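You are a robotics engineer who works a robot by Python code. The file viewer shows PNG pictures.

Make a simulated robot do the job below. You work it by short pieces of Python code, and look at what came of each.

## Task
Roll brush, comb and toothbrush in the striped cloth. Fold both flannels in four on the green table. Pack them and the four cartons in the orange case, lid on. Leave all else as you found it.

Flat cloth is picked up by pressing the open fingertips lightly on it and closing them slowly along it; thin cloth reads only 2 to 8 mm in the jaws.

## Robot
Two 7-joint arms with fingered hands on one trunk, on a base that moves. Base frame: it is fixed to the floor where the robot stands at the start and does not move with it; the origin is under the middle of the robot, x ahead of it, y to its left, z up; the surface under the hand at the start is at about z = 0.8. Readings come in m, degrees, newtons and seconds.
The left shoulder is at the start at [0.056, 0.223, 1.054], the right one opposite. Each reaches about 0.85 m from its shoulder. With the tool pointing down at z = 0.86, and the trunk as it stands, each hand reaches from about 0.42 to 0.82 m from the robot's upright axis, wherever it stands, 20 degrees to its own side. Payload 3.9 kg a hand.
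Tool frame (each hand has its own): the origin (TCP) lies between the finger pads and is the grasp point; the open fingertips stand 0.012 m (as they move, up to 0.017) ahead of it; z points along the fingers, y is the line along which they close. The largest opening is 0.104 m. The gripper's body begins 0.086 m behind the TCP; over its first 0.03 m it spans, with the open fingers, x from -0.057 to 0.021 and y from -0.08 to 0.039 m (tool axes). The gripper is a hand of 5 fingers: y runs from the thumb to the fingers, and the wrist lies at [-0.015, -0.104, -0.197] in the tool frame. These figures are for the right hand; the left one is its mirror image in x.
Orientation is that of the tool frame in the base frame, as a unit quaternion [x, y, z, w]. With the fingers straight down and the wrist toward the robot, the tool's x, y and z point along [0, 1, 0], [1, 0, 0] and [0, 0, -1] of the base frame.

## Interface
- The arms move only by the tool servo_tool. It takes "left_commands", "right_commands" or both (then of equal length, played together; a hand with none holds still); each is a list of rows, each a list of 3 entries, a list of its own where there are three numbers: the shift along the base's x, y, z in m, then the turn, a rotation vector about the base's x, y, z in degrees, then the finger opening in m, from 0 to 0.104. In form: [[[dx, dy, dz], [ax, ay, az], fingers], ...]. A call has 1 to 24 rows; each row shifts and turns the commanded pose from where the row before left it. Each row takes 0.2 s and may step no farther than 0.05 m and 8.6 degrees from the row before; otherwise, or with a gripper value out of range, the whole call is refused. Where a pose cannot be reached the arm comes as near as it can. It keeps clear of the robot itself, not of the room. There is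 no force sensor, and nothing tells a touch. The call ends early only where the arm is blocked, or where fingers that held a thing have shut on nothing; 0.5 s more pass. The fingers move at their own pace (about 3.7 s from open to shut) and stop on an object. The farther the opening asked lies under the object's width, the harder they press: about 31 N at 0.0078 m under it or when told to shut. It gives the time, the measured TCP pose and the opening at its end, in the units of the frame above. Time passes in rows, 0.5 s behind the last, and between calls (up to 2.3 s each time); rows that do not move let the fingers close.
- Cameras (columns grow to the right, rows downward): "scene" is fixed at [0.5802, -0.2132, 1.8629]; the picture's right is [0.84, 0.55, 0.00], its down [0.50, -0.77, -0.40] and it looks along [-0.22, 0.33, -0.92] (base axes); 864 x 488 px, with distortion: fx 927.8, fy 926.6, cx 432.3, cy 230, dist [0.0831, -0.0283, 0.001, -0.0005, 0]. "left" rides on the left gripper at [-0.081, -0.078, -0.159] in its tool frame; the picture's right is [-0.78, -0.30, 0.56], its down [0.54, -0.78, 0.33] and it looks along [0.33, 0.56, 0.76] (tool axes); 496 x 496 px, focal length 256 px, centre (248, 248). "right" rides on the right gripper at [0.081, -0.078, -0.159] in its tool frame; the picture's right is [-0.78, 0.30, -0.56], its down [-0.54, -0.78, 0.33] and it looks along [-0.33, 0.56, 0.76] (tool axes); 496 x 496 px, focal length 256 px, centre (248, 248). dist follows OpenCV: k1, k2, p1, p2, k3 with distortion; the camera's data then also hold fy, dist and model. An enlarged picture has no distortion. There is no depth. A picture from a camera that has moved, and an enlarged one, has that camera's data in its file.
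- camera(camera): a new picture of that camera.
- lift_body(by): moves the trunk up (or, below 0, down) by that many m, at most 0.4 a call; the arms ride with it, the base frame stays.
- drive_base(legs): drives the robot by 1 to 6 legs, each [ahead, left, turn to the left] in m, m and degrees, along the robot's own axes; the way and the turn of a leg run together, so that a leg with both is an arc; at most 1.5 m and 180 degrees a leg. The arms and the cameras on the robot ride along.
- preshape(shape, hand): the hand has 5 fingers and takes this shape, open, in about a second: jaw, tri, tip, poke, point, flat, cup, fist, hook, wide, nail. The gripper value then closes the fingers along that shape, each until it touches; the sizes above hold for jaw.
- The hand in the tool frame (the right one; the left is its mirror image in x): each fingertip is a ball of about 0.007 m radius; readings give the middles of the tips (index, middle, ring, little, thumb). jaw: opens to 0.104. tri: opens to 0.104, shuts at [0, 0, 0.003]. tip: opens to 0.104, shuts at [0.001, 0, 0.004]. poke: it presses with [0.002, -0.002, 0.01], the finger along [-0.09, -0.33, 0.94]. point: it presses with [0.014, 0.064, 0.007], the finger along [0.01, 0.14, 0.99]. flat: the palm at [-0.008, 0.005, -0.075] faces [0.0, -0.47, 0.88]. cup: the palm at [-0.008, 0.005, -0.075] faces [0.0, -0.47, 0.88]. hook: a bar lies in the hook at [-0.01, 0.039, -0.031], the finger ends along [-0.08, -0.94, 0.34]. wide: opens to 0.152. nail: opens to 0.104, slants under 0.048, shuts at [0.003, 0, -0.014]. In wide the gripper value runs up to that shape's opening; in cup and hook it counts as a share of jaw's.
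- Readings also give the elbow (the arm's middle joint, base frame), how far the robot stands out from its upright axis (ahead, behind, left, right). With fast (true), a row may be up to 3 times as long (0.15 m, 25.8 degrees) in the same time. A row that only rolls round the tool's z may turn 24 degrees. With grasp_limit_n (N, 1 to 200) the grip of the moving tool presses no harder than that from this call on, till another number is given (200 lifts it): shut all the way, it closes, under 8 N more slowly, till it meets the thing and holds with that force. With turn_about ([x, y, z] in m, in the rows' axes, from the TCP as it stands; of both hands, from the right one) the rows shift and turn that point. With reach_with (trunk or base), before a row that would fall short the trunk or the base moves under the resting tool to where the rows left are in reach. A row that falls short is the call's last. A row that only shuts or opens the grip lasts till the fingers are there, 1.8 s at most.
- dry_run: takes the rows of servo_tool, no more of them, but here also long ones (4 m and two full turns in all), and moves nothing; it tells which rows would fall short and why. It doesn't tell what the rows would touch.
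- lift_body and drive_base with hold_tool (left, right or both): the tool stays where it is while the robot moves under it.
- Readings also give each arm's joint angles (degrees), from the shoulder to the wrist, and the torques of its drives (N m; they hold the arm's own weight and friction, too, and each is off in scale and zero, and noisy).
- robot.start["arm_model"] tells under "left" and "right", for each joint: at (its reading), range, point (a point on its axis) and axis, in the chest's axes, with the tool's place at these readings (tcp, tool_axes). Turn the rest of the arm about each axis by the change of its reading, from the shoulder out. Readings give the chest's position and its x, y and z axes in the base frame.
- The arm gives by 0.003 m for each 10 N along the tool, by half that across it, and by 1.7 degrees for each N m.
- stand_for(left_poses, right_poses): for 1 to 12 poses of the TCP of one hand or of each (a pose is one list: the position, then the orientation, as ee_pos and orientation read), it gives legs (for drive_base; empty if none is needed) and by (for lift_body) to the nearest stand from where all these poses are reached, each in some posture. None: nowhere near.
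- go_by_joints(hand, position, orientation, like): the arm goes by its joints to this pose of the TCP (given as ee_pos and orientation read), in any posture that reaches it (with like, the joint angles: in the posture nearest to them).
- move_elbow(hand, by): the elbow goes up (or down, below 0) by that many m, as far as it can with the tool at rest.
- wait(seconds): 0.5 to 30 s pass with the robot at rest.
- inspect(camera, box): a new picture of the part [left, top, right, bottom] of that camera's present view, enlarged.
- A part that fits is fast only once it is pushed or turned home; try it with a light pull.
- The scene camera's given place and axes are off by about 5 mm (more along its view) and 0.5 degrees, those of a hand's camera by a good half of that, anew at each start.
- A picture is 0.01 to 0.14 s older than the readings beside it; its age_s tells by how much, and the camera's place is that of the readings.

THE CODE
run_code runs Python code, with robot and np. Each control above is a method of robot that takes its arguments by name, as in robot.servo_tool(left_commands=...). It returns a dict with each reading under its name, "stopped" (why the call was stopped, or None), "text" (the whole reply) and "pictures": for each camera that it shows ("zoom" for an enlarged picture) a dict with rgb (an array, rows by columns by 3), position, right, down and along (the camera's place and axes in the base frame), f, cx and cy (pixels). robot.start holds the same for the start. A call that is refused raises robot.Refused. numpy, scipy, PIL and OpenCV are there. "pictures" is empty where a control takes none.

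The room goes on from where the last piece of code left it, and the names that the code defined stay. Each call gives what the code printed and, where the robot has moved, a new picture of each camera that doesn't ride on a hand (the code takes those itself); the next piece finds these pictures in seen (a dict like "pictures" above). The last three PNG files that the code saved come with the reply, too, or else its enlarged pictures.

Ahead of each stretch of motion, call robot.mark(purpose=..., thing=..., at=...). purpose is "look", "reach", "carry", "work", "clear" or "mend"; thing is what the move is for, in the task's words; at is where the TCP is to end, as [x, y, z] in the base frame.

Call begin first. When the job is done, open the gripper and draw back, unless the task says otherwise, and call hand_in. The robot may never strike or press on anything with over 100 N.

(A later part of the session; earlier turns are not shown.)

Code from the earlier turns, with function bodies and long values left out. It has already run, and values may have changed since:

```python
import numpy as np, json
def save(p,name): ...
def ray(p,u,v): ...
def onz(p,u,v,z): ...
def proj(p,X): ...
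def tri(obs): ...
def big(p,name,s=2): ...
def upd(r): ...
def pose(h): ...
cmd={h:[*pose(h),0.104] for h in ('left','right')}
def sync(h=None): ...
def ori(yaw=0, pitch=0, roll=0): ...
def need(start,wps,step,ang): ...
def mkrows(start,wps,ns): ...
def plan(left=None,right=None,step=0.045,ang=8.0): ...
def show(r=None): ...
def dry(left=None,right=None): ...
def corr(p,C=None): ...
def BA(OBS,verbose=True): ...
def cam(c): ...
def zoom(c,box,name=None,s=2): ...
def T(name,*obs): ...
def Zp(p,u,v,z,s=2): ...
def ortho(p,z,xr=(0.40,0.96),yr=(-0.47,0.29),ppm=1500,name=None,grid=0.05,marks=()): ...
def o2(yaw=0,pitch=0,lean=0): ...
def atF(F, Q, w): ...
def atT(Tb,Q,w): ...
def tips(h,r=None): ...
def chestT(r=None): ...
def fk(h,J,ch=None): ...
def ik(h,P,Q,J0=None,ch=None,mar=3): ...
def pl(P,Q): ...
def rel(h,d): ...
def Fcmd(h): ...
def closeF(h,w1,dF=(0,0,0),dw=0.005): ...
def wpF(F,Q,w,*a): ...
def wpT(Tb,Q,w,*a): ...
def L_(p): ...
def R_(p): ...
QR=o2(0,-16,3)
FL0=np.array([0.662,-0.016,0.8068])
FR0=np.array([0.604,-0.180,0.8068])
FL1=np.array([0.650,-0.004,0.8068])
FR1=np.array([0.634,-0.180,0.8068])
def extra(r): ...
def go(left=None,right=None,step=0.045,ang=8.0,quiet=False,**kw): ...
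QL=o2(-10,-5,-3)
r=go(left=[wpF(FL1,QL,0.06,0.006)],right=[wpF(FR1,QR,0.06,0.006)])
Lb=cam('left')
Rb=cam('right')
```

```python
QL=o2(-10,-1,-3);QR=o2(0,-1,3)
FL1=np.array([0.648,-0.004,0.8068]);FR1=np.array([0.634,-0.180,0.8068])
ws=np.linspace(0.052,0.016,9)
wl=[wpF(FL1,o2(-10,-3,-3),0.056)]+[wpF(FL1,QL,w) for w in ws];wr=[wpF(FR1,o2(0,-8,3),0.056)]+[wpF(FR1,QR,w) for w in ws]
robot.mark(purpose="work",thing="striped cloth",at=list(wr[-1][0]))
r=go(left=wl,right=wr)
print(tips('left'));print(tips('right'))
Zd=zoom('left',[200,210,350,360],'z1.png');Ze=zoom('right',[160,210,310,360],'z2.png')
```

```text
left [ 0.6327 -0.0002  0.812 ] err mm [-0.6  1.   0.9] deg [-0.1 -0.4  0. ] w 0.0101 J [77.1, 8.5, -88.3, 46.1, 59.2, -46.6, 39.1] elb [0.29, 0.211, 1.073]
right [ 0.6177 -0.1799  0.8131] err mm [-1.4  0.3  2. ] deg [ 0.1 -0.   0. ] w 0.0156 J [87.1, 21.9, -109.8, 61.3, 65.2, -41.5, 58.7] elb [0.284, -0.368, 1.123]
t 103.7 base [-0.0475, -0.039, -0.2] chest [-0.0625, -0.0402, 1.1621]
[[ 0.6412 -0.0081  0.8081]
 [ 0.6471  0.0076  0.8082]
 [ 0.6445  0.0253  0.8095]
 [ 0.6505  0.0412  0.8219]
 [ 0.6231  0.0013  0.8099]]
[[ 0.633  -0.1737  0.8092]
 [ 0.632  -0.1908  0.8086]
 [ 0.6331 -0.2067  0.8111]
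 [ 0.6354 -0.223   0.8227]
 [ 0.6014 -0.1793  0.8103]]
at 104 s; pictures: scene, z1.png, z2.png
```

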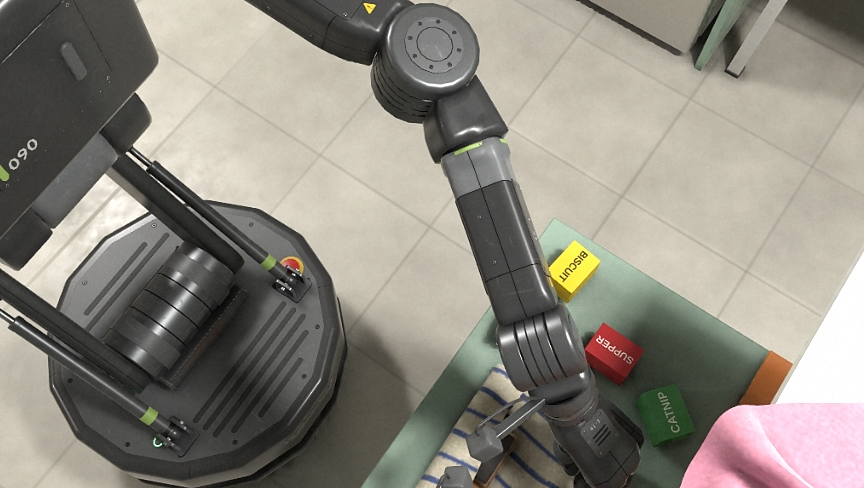

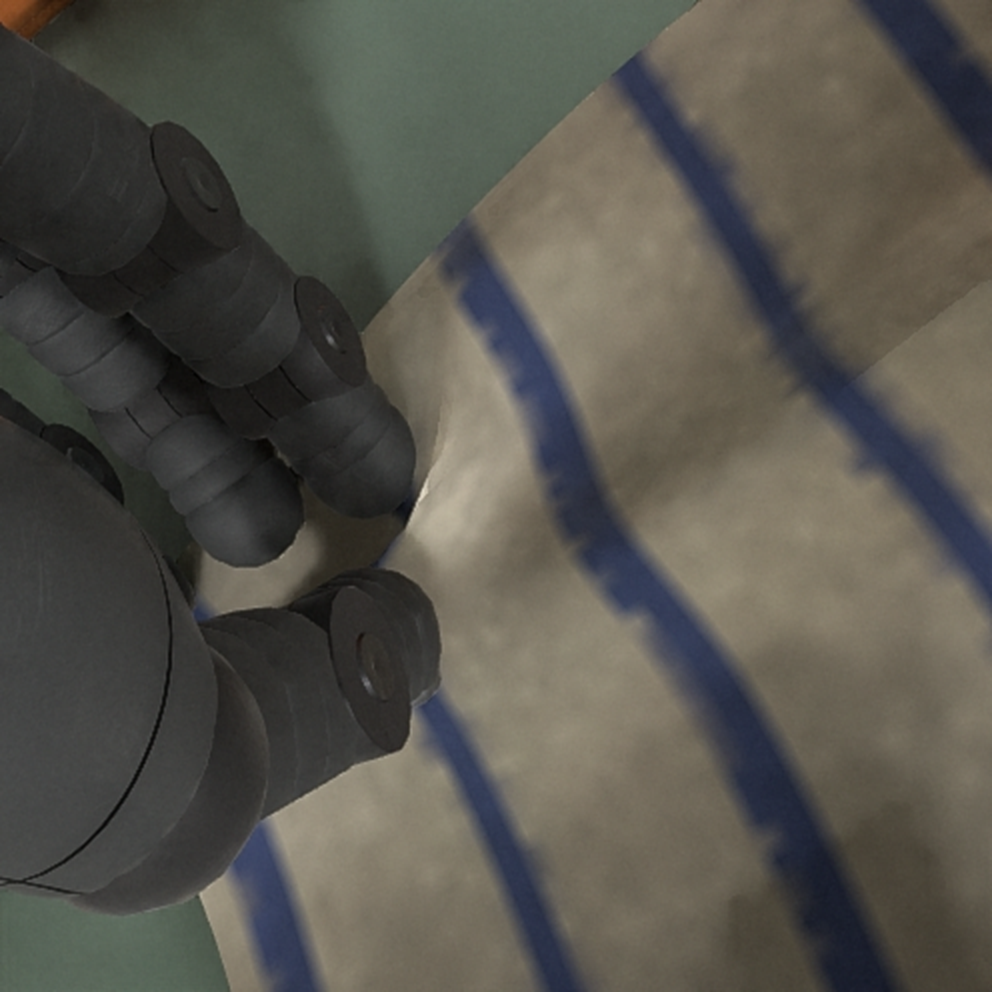

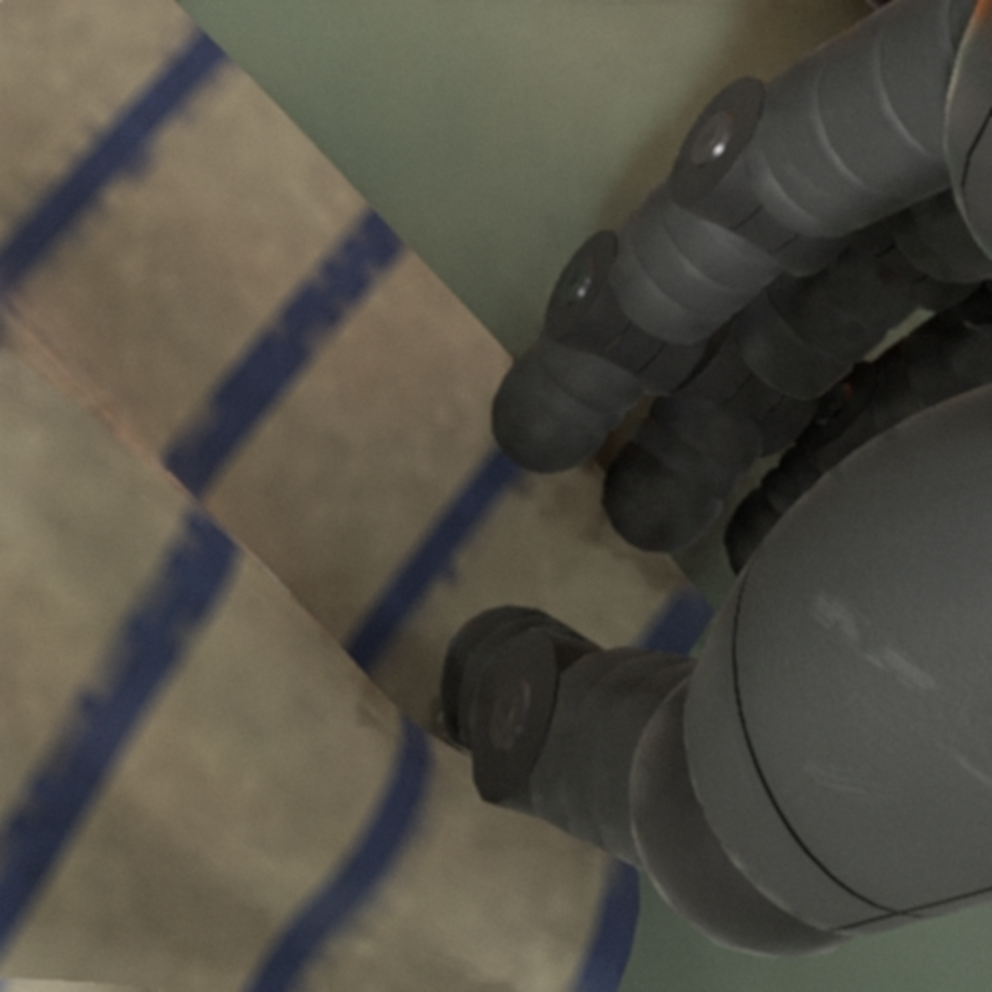

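```python
QL=o2(-12,-5,-6);QR=o2(12,-8,6)
robot.mark(purpose="work",thing="striped cloth",at=[0.63,-0.163,0.815])
wl=[wpF([0.657,-0.005,0.8070],o2(-11,-5,-4),0.022,0.006),wpF([0.661,-0.016,0.8072],QL,0.026,0.005)]
wr=[wpF([0.648,-0.178,0.8070],o2(6,-8,4),0.022,0.006),wpF([0.653,-0.162,0.8072],QR,0.026,0.005)]
r=go(left=wl,right=wr)
print(tips('left'));print(tips('right'))
Lb=cam('left');big(Lb,'left.png');Rb=cam('right');big(Rb,'right.png')
```

```text
left [ 0.6428 -0.0104  0.8144] err mm [0.9 1.1 1.5] deg [ 0.1 -0.2 -0.2] w 0.027 J [77.4, 0.6, -82.5, 28.8, 70.5, -47.7, 20.9] elb [0.292, 0.167, 1.076]
right [ 0.6339 -0.1668  0.8166] err mm [-0.4 -0.4  2.7] deg [ 0.1 -0.  -0.3] w 0.0268 J [82.8, 14.5, -99.0, 39.9, 89.5, -45.6, 18.0] elb [0.292, -0.326, 1.102]
t 105.4 base [-0.0475, -0.039, -0.2] chest [-0.0625, -0.0402, 1.1621]
[[ 0.6604 -0.0201  0.8089]
 [ 0.6651 -0.0039  0.8088]
 [ 0.6684  0.0134  0.8098]
 [ 0.6741  0.0264  0.8197]
 [ 0.6221 -0.0066  0.8125]]
[[ 0.6519 -0.1564  0.8104]
 [ 0.6562 -0.1733  0.8082]
 [ 0.6589 -0.1887  0.811 ]
 [ 0.6653 -0.2053  0.8208]
 [ 0.6138 -0.1716  0.8162]]
at 105 s; pictures: scene, left.png, right.png
```

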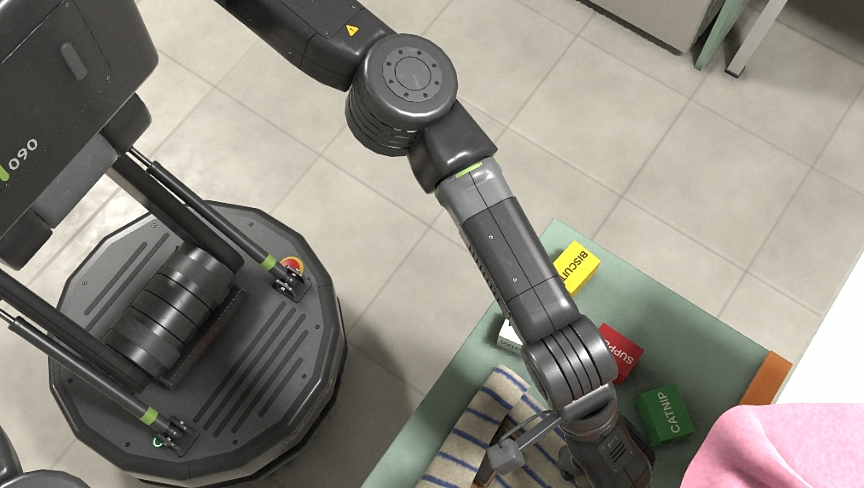

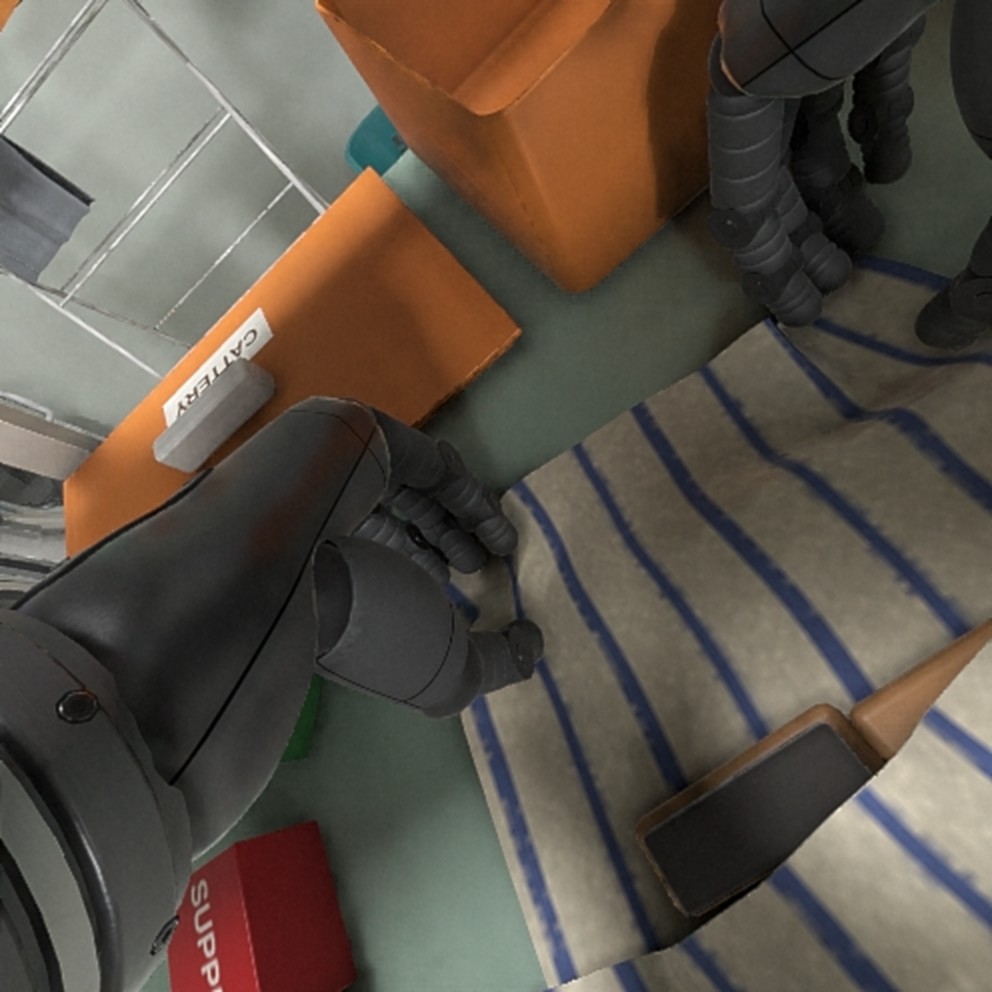

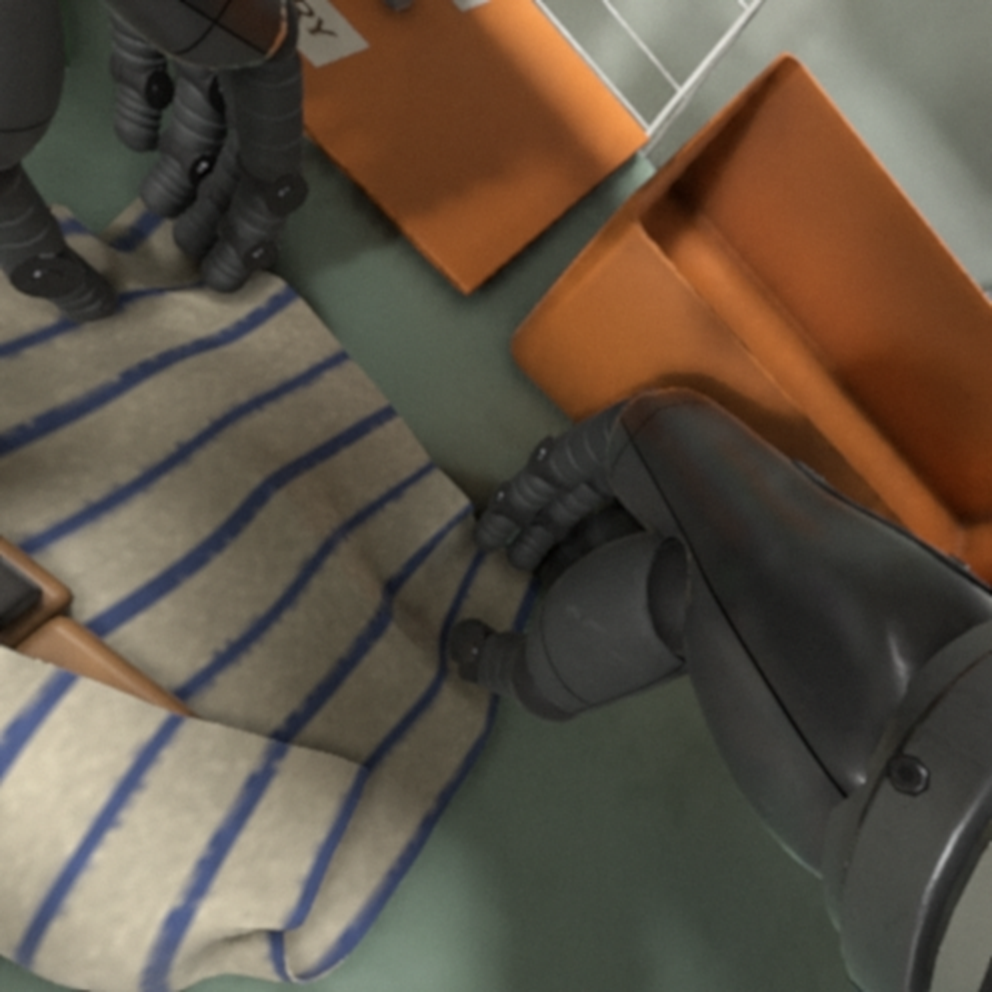

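```python
for n,a,b in (('s2',(519,487),(290,295)),('s3',(578,446),(345,355)),('s4',(638,406),(394,410)),('s5',(705,368),(433,464)),('s6',(769,321),(470,510)),('lid .814',(522,333),(467,293))):
    T(n,(Lb,*a,2),(Rb,*b,2))
Zd=zoom('left',[230,120,420,310],'z1.png');Ze=zoom('right',[90,110,280,300],'z2.png');print(Lb['position'],Rb['position'])
```

```text
s2 [ 0.6763 -0.0389  0.808 ] [[0.3, 0.2], [0.2, -0.3]]
s3 [ 0.6744 -0.0681  0.8044] [[0.2, 0.2], [0.2, -0.2]]
s4 [ 0.6715 -0.0965  0.802 ] [[0.0, 0.0], [0.0, 0.0]]
s5 [ 0.6624 -0.1227  0.8062] [[-0.1, -0.1], [-0.1, 0.1]]
s6 [ 0.6531 -0.1443  0.8174] [[0.7, 0.6], [0.5, -0.7]]
lid .814 [ 0.7365 -0.0843  0.8105] [[-0.3, -0.3], [-0.2, 0.3]]
[ 0.5663 -0.0605  0.9873] [ 0.568  -0.1155  0.9923]
at 105 s; pictures: z1.png, z2.png
```

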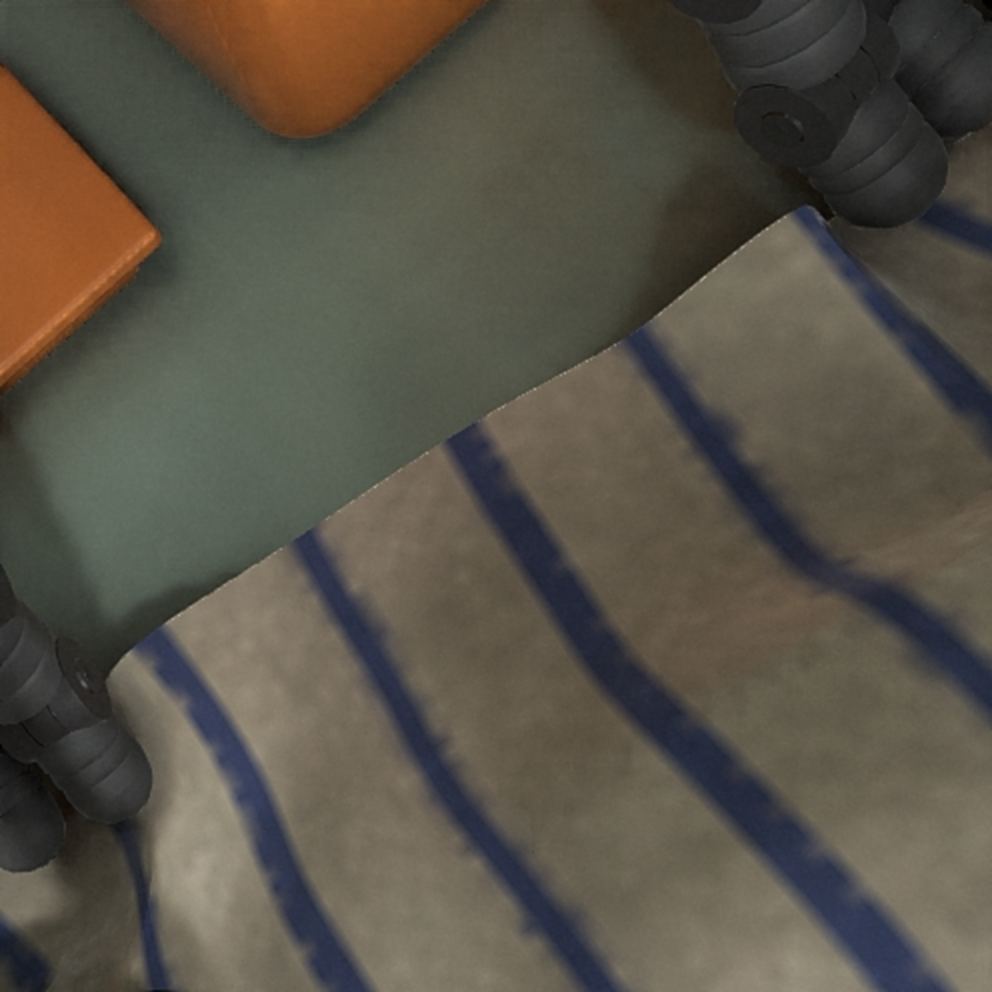

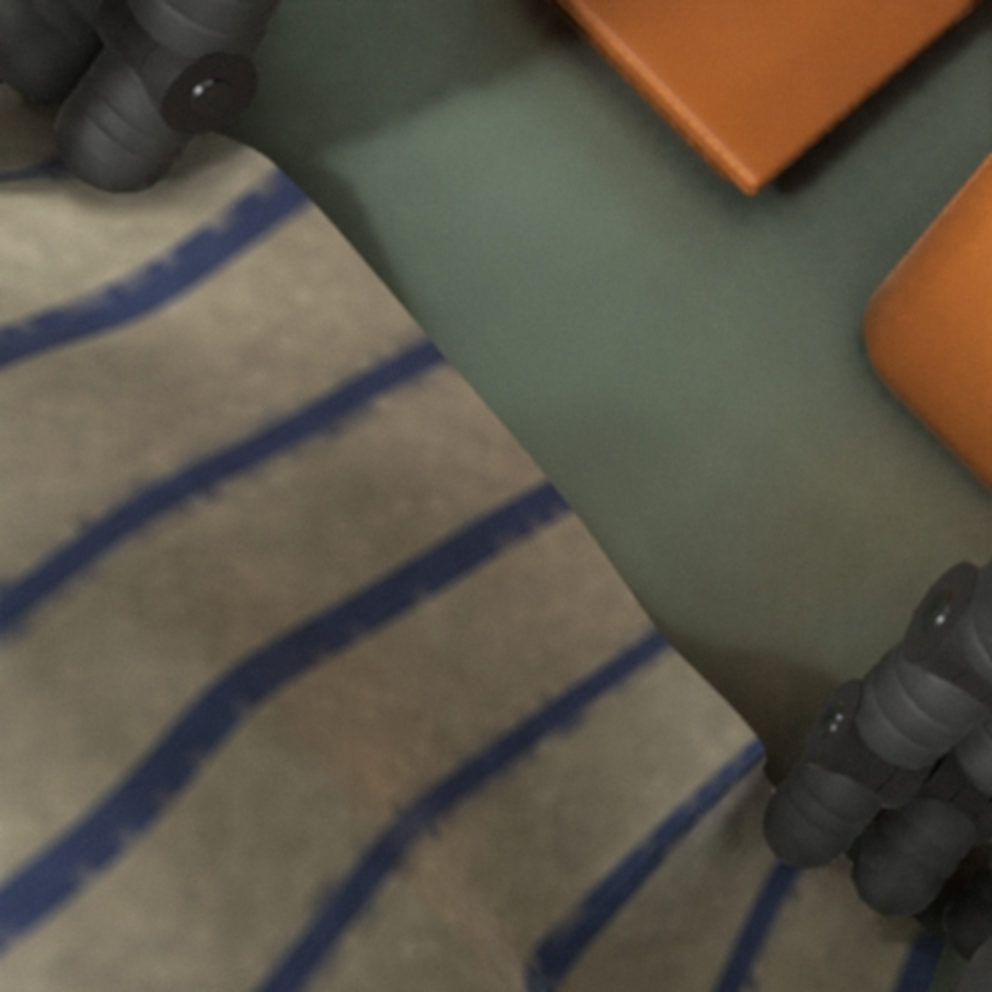

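```python
QR=o2(20,-8,7)
r=go(right=[wpF([0.654,-0.150,0.8075],QR,0.026,0.004)],quiet=True)
r=go(left=[wpF([0.660,-0.012,0.825],o2(-12,-5,-6),0.03),wpF([0.66,0.02,0.85],o2(-12,-3,-8),0.03)],right=[wpF([0.656,-0.153,0.828],QR,0.03),wpF([0.675,-0.14,0.845],o2(3,-8,2),0.03)])
Lb=cam('left');Rb=cam('right');Zd=zoom('left',[260,120,470,330],'z1.png');Ze=zoom('right',[90,190,300,400],'z2.png');print(Lb['position'],Rb['position'])
```

```text
left [0.6383 0.026  0.8551] err mm [-0.5  0.9 -0. ] deg [0.  0.1 0.1] w 0.0296 J [80.1, 13.0, -83.9, 46.7, 70.9, -49.8, 27.9] elb [0.291, 0.237, 1.092]
right [ 0.6522 -0.1415  0.8528] err mm [-1.6 -0.2  0.8] deg [ 0.2 -0.  -0.3] w 0.0304 J [87.8, 6.8, -104.9, 34.0, 87.4, -50.3, 30.7] elb [0.301, -0.283, 1.128]
t 108.8 base [-0.0475, -0.039, -0.2] chest [-0.0614, -0.0398, 1.1624]
[ 0.5587 -0.0169  1.0285] [ 0.5945 -0.0694  1.0239]
at 109 s; pictures: scene, z1.png, z2.png
```

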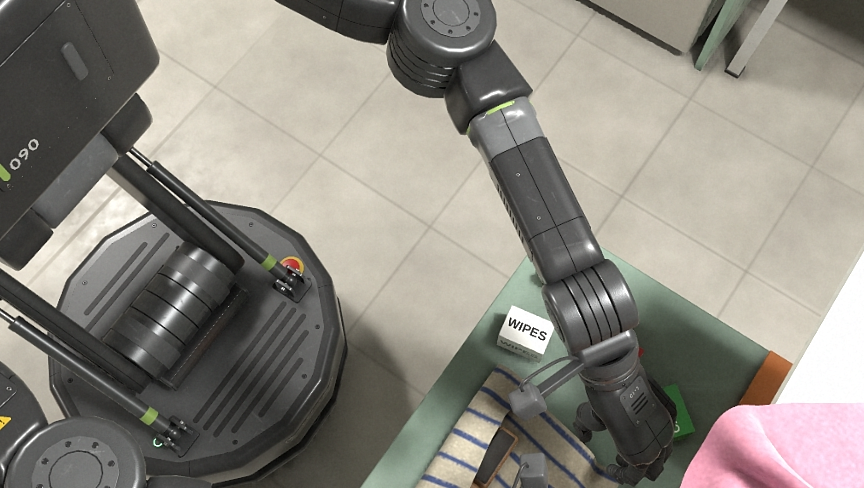

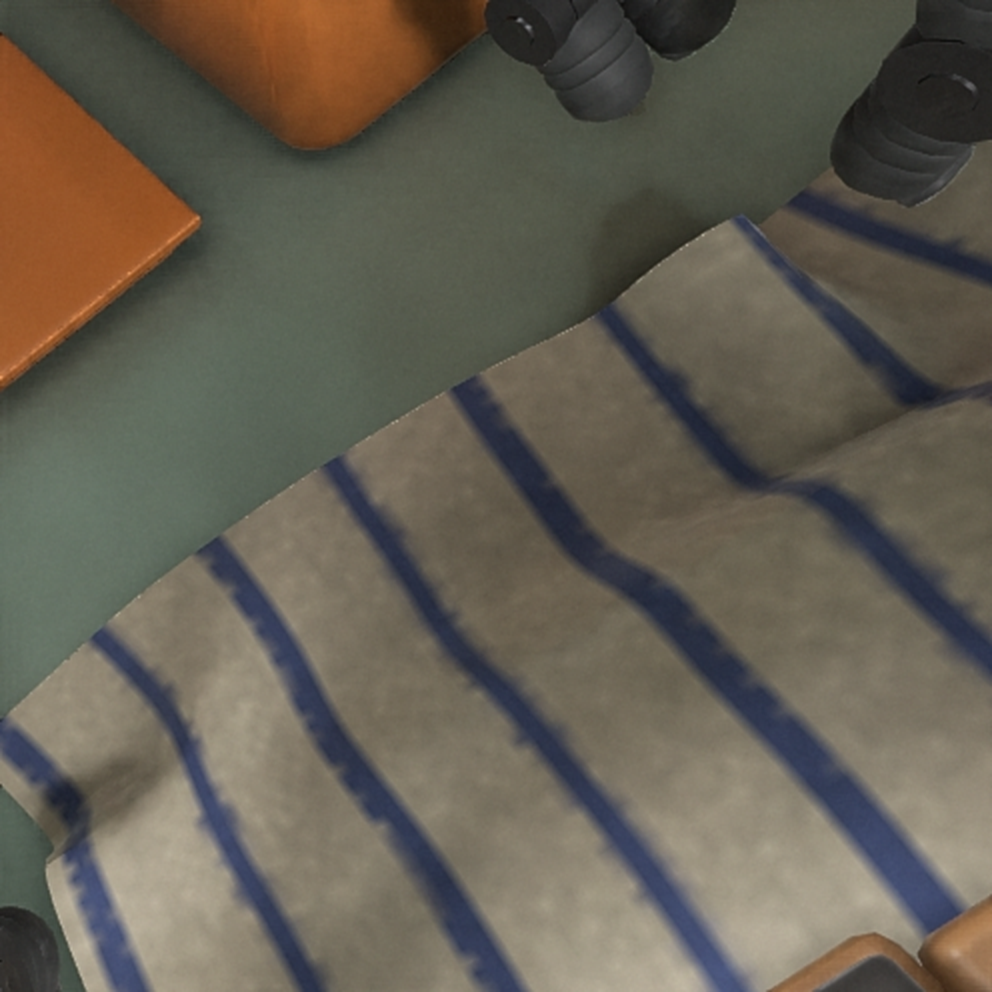

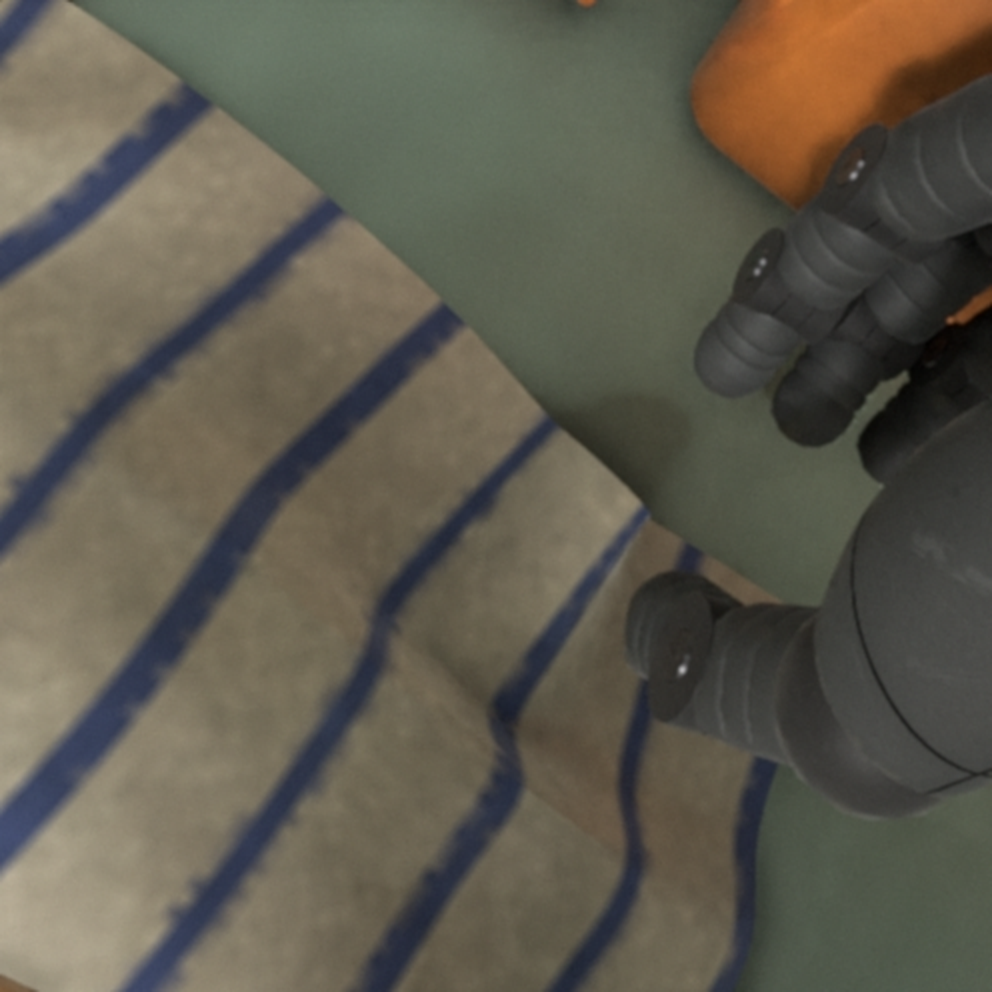

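```python
for n,a,b in (('s3',(333,461),(335,203)),('s4',(466,382),(451,310)),('s5',(606,309),(550,418)),('s6',(742,217),(648,513)),('s7',(795,199),(693,547))):
    T(n,(Zd,*a,2),(Ze,*b,2))
    print('    flat',Zp(Zd,*a,0.801),Zp(Ze,*b,0.801))
```

```text
s3 [ 0.6744 -0.0682  0.8011] [[-0.2, -0.1], [-0.0, 0.2]]
    flat [ 0.6744 -0.0682  0.801 ] [ 0.6745 -0.0682  0.801 ]
s4 [ 0.6684 -0.0964  0.8032] [[-0.6, -0.2], [-0.1, 0.6]]
    flat [ 0.6693 -0.0973  0.801 ] [ 0.6694 -0.0966  0.801 ]
s5 [ 0.6606 -0.1227  0.8054] [[-0.3, -0.1], [-0.0, 0.3]]
    flat [ 0.6625 -0.1248  0.801 ] [ 0.662  -0.1237  0.801 ]
s6 [ 0.6527 -0.1448  0.8159] [[1.4, 0.1], [-0.1, -1.2]]
    flat [ 0.6596 -0.1534  0.801 ] [ 0.6564 -0.1504  0.801 ]
s7 [ 0.6562 -0.1628  0.799 ] [[1.0, 0.0], [-0.1, -0.8]]
    flat [ 0.6557 -0.1614  0.801 ] [ 0.6554 -0.1622  0.801 ]
at 109 s; pictures: none, as the robot has not moved
```

```python
robot.mark(purpose="reach",thing="striped cloth",at=[0.63,-0.148,0.82])
r=upd(robot.drive_base(legs=[[0.06,0,0]],hold_tool='both'));print(extra(r));sync();show()
def wpI(I,Q,w,*a,s=1): return (np.array(I,float)-Q.apply([0.006*s,w/2+0.007,0.004]),Q,w,*a)
QR=o2(-2,-18,-8)
wl=[wpF([0.66,0.045,0.875],o2(-14,-3,-10),0.03),(None,None,None),(None,None,None)]
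wr=[wpI([0.668,-0.1435,0.83],QR,0.03),wpI([0.667,-0.1435,0.8075],QR,0.03,0.01),wpI([0.646,-0.1430,0.8072],QR,0.03,0.006)]
r=go(left=wl,right=wr)
print(tips('right'))
Zd=zoom('left',[300,120,470,290],'z1.png');Ze=zoom('right',[170,210,320,360],'z2.png')
```

```text
[]
left [0.638  0.0266 0.8558] err mm [0. 0. 0.] deg [0. 0. 0.] w 0.0296 J [79.0, 23.6, -85.8, 71.1, 61.4, -53.5, 44.9] elb [0.335, 0.296, 1.089]
right [ 0.652  -0.1417  0.8529] err mm [0. 0. 0.] deg [0. 0. 0.] w 0.0304 J [92.5, 19.1, -109.6, 63.9, 76.2, -50.5, 52.7] elb [0.351, -0.352, 1.153]
t 110.8 base [0.0119, -0.0417, -0.2] chest [-0.0017, -0.0398, 1.1624]
left [0.6392 0.0508 0.8794] err mm [ 0.1 -0.1 -0.7] deg [-0.1  0.1  0.2] w 0.0296 J [79.9, 27.7, -83.3, 72.5, 67.1, -53.8, 38.4] elb [0.328, 0.318, 1.097]
right [ 0.6274 -0.1472  0.8201] err mm [1.  0.5 1.5] deg [ 0.3 -0.2  0. ] w 0.0298 J [89.7, 11.8, -110.5, 54.8, 79.7, -62.5, 48.2] elb [0.359, -0.312, 1.137]
t 113.4 base [0.0118, -0.0417, -0.2] chest [-0.0018, -0.0393, 1.1624]
[[ 0.647  -0.1425  0.8095]
 [ 0.6475 -0.1593  0.811 ]
 [ 0.6481 -0.1742  0.8169]
 [ 0.655  -0.1882  0.8291]
 [ 0.6048 -0.147   0.8241]]
at 113 s; pictures: scene, z1.png, z2.png
```

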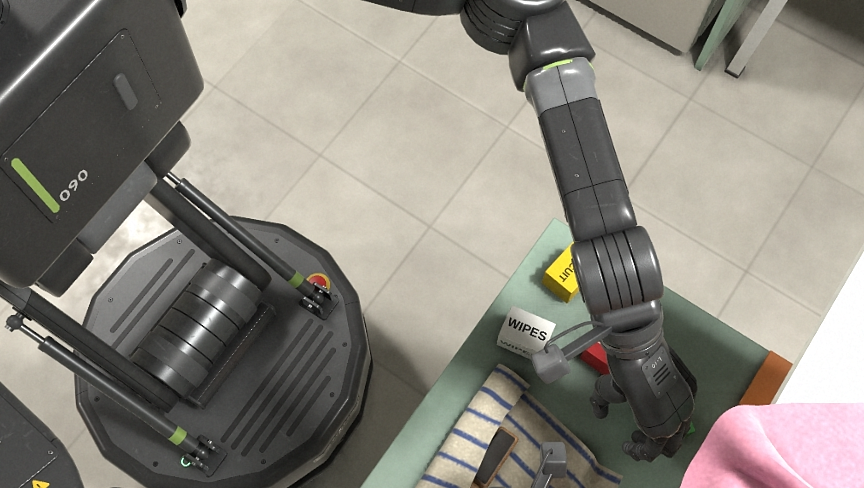

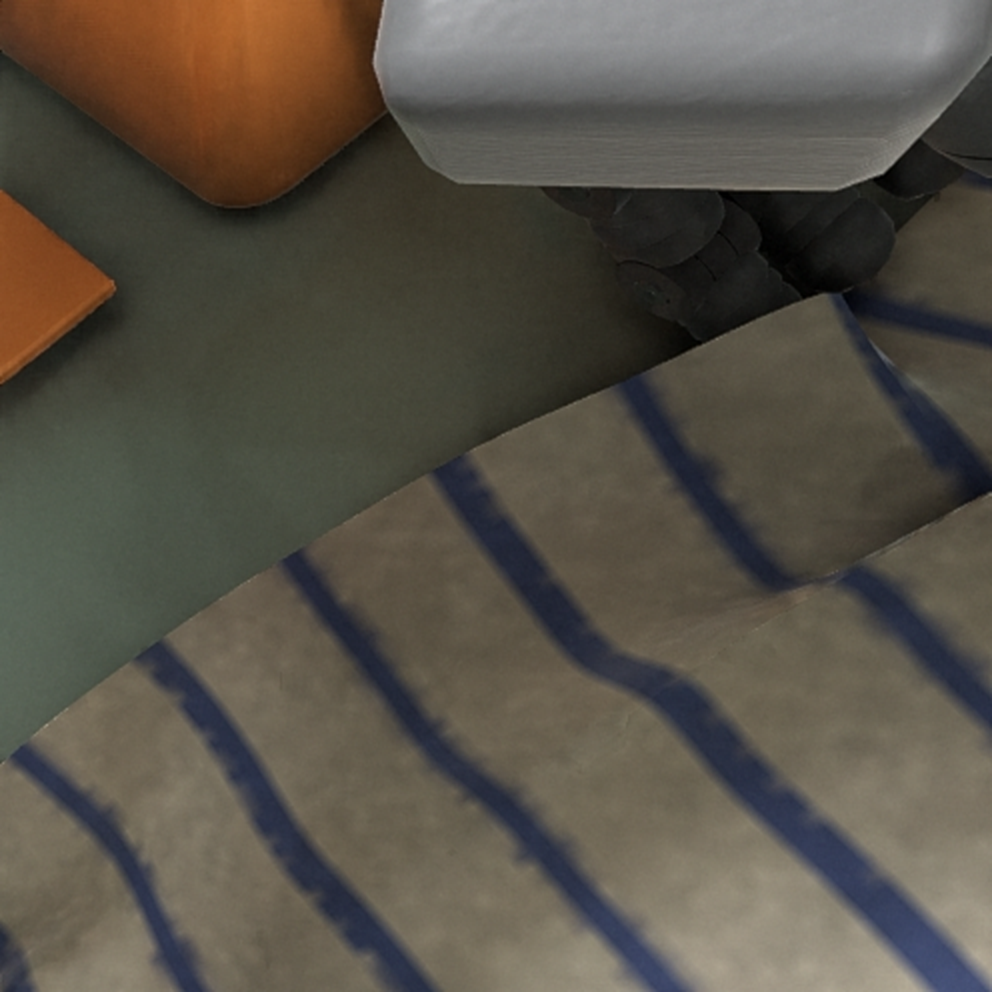

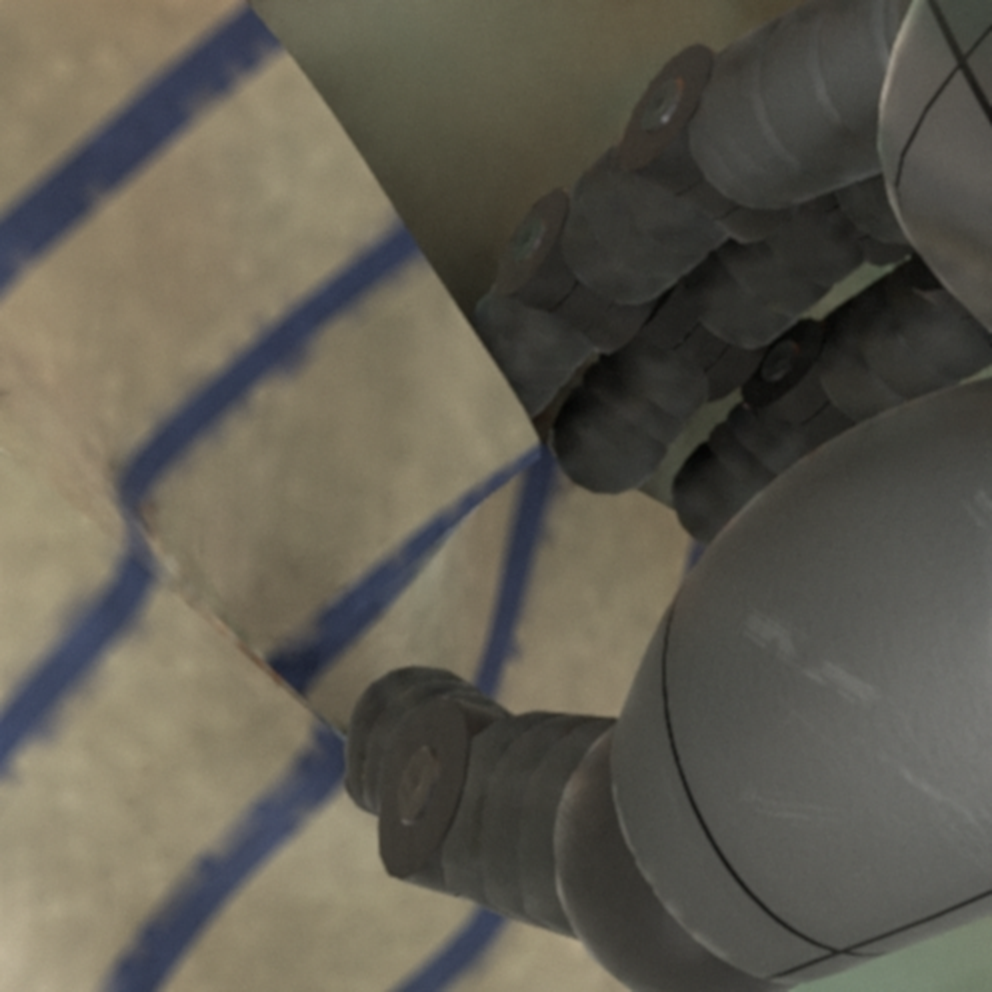

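```python
robot.mark(purpose="work",thing="striped cloth",at=[0.62,-0.148,0.85])
QR2=o2(-2,-22,-6)
wr=[wpI([0.645-0.0006*i,-0.1425,0.8078+0.0004*i],QR if i<2 else QR2,w) for i,w in enumerate((0.025,0.02,0.015,0.01,0.005,0.0))]
r=go(right=wr+[(None,None,0.0)],grasp_limit_n=15)
print(tips('right'))
r=go(right=[([0.625,-0.149,0.838],o2(0,-12,-2),None,0.008),([0.605,-0.151,0.866],o2(0,-4,3),None,0.012)])
print(r['right_fingertips'])
Lb=cam('left');Rb=cam('right');big(Lb,'left.png');big(Rb,'right.png')
```

```text
left [0.6394 0.0508 0.88  ] err mm [ 0.3 -0.1 -0.1] deg [-0.1  0.1  0.2] w 0.0296 J [80.0, 27.7, -83.2, 72.5, 67.1, -53.8, 38.4] elb [0.328, 0.318, 1.097]
right [ 0.6385 -0.1486  0.8168] err mm [ 1.5 -0.7  0.1] deg [-0. -0.  0.] w 0.004 J [87.0, 7.9, -107.0, 42.4, 85.2, -64.8, 38.1] elb [0.36, -0.289, 1.122]
t 116.1 base [0.0118, -0.0417, -0.2] chest [-0.0015, -0.0393, 1.1624]
[[ 0.6458 -0.1432  0.8083]
 [ 0.6431 -0.1602  0.8136]
 [ 0.6422 -0.1761  0.8172]
 [ 0.6491 -0.1896  0.8305]
 [ 0.6357 -0.1477  0.8174]]
left [0.6397 0.0504 0.8798] err mm [ 0.6 -0.5 -0.3] deg [-0.1  0.1  0.2] w 0.0296 J [80.1, 27.7, -83.2, 72.5, 67.2, -53.9, 38.3] elb [0.328, 0.318, 1.096]
right [ 0.6059 -0.1516  0.8654] err mm [ 0.9 -0.6 -0.6] deg [-0.2  0.2  0. ] w 0.003 J [97.7, 27.3, -113.9, 84.4, 64.1, -51.4, 72.7] elb [0.335, -0.397, 1.177]
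t 118.2 base [0.0118, -0.0417, -0.2] chest [-0.0012, -0.0397, 1.1615]
[[0.0044, 0.0097, 0.006], [-0.0111, 0.005, 0.0016], [-0.0268, 0.0027, 0.0011], [-0.0429, 0.0051, -0.0119], [0.0005, -0.003, 0.001]]
at 118 s; pictures: scene, left.png, right.png
```

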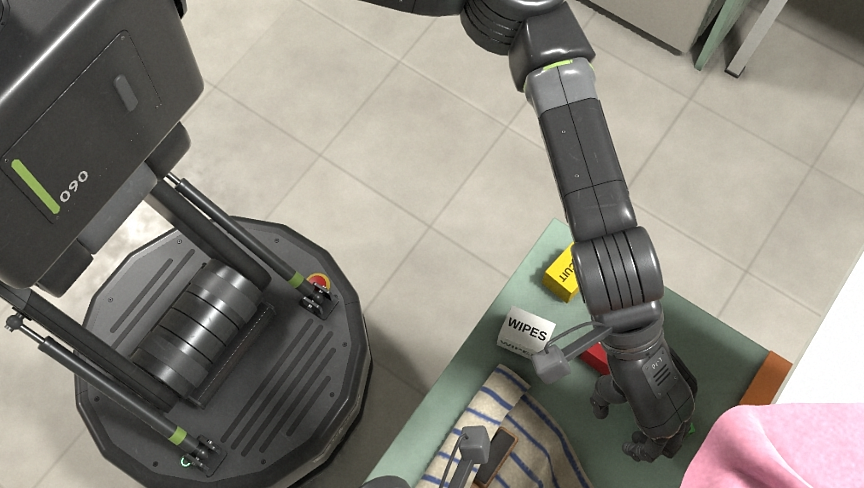

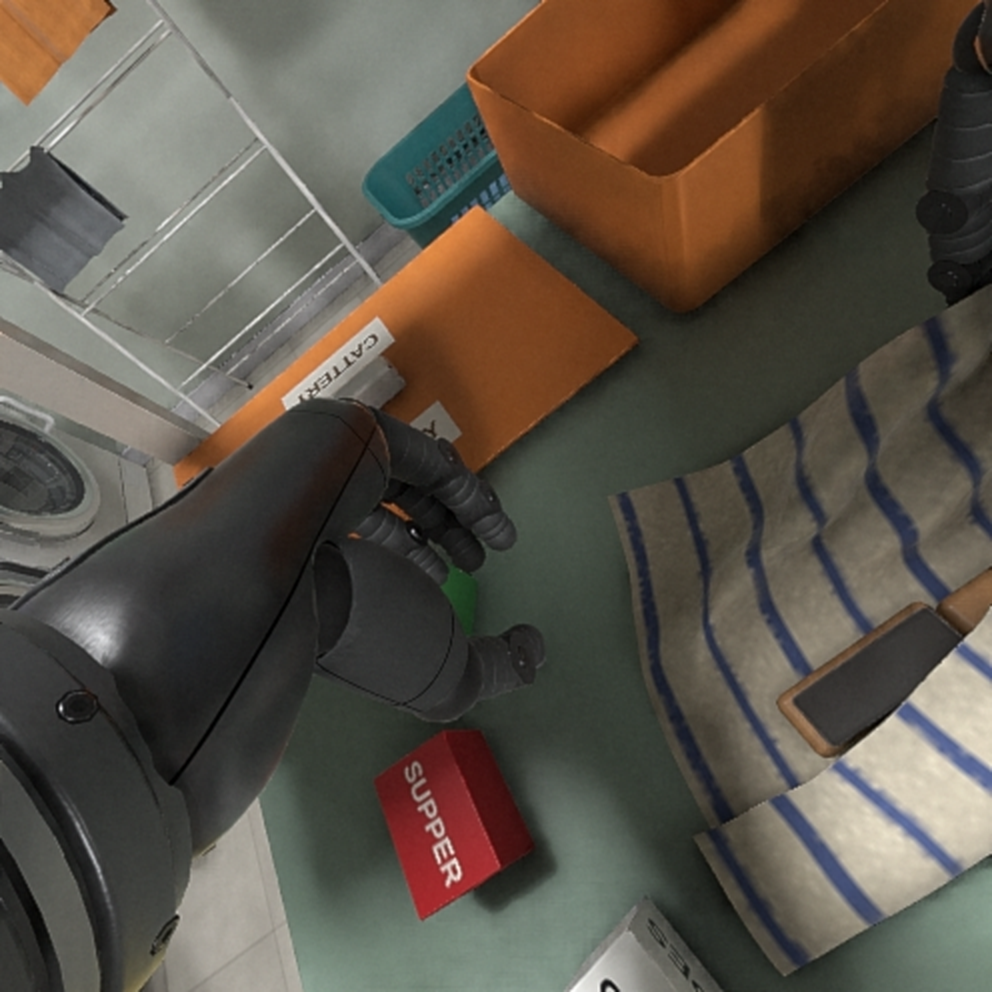

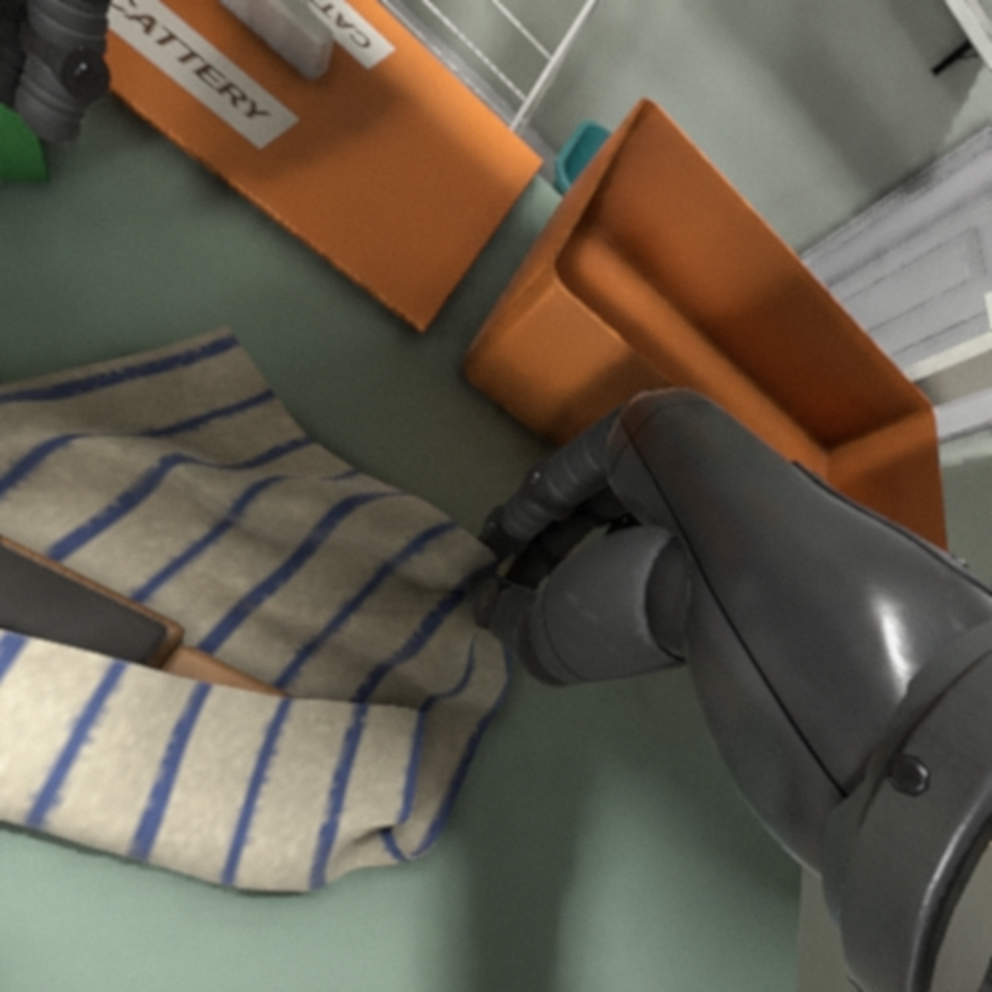

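```python
for n,a,b in (('s0',(608,495),(226,326)),('s1',(679,479),(272,394)),('s2',(736,458),(310,440)),('s3',(795,420),(356,472)),('s4',(853,372),(400,493)),('s5',(931,320),(452,525)),('lid .814',(638,340),(423,330))):
    T(n,(Lb,*a,2),(Rb,*b,2))
print(Lb['position'],Rb['position'])
```

```text
s0 [ 0.6767 -0.0109  0.8036] [[0.5, 0.9], [0.9, -0.8]]
s1 [ 0.6596 -0.0432  0.8019] [[0.2, 0.3], [0.3, -0.3]]
s2 [ 0.6474 -0.0684  0.8065] [[0.2, 0.3], [0.3, -0.3]]
s3 [ 0.6375 -0.0922  0.8241] [[0.2, 0.4], [0.4, -0.3]]
s4 [ 0.6291 -0.1097  0.8482] [[0.6, 1.1], [1.0, -0.9]]
s5 [ 0.6199 -0.1293  0.8667] [[0.4, 0.9], [0.7, -0.7]]
lid .814 [ 0.7378 -0.0845  0.8098] [[0.1, 0.2], [0.2, -0.2]]
[0.5605 0.016  1.0552] [ 0.5405 -0.0788  1.0333]
at 118 s; pictures: none, as the robot has not moved
```

```python
robot.mark(purpose="reach",thing="striped cloth",at=[0.64,-0.05,0.84])
QL=o2(-22,-22,-4)
r=go(right=[([0.578,-0.150,0.884],o2(14,0,20),None,0.012)],left=[wpI([0.672,-0.055,0.845],QL,0.03,s=-1)])
Lb=cam('left');Rb=cam('right');big(Lb,'left.png');big(Rb,'right.png');print(Lb['position'],Rb['position'])
```

```text
left [ 0.6561 -0.0348  0.8588] err mm [-0.6  7.3  2.2] deg [-1.  -1.6  0.9] w 0.0296 J [85.1, -13.6, -91.2, 5.6, 93.0, -65.7, -0.8] elb [0.346, 0.086, 1.12]
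right [ 0.579  -0.1514  0.8831] err mm [ 1.  -1.4 -0.9] deg [-0.1 -0.1 -0.1] w 0.003 J [94.0, 40.7, -109.3, 91.3, 75.0, -31.6, 53.4] elb [0.296, -0.462, 1.161]
t 119.8 base [0.0118, -0.0417, -0.2] chest [-0.0017, -0.0409, 1.1634]
Traceback (most recent call last):
  File "code64", line 4, in <module>
    r=go(right=[([0.578,-0.150,0.884],o2(14,0,20),None,0.012)],left=[wpI([0.672,-0.055,0.845],QL,0.03,s=-1)])
  File "code54", line 18, in go
    raise RuntimeError('move ended off its aim')
RuntimeError: move ended off its aim
at 120 s; pictures: scene
```

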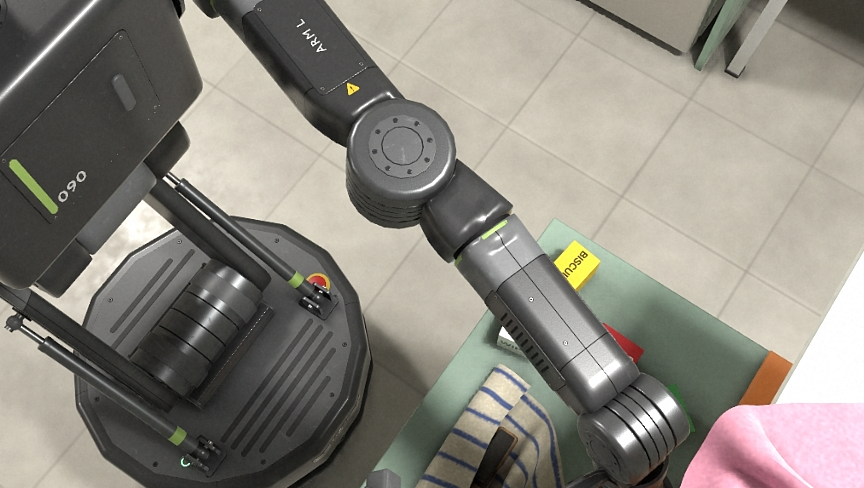

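```python
show()
Lb=cam('left');Rb=cam('right');big(Lb,'left.png');big(Rb,'right.png');print(Lb['position'],Rb['position']);print(tips('left'));print(tips('right'))
```

```text
left [ 0.6561 -0.0348  0.8588] err mm [0. 0. 0.] deg [0. 0. 0.] w 0.0296 J [85.1, -13.6, -91.2, 5.6, 93.0, -65.7, -0.8] elb [0.346, 0.086, 1.12]
right [ 0.579  -0.1514  0.8831] err mm [0. 0. 0.] deg [0. 0. 0.] w 0.003 J [94.0, 40.7, -109.3, 91.3, 75.0, -31.6, 53.4] elb [0.296, -0.462, 1.161]
t 119.8 base [0.0118, -0.0417, -0.2] chest [-0.0017, -0.0409, 1.1634]
[ 0.6154 -0.0939  1.041 ] [ 0.4982 -0.1502  1.0598]
[[ 0.6719 -0.0471  0.8482]
 [ 0.6775 -0.0315  0.8466]
 [ 0.6844 -0.0165  0.8492]
 [ 0.6951 -0.0042  0.8585]
 [ 0.6348 -0.0273  0.8641]]
[[ 0.5857 -0.1431  0.8798]
 [ 0.5862 -0.1598  0.8778]
 [ 0.5876 -0.1748  0.8729]
 [ 0.5946 -0.1933  0.8797]
 [ 0.5759 -0.1513  0.8823]]
at 120 s; pictures: left.png, right.png
```

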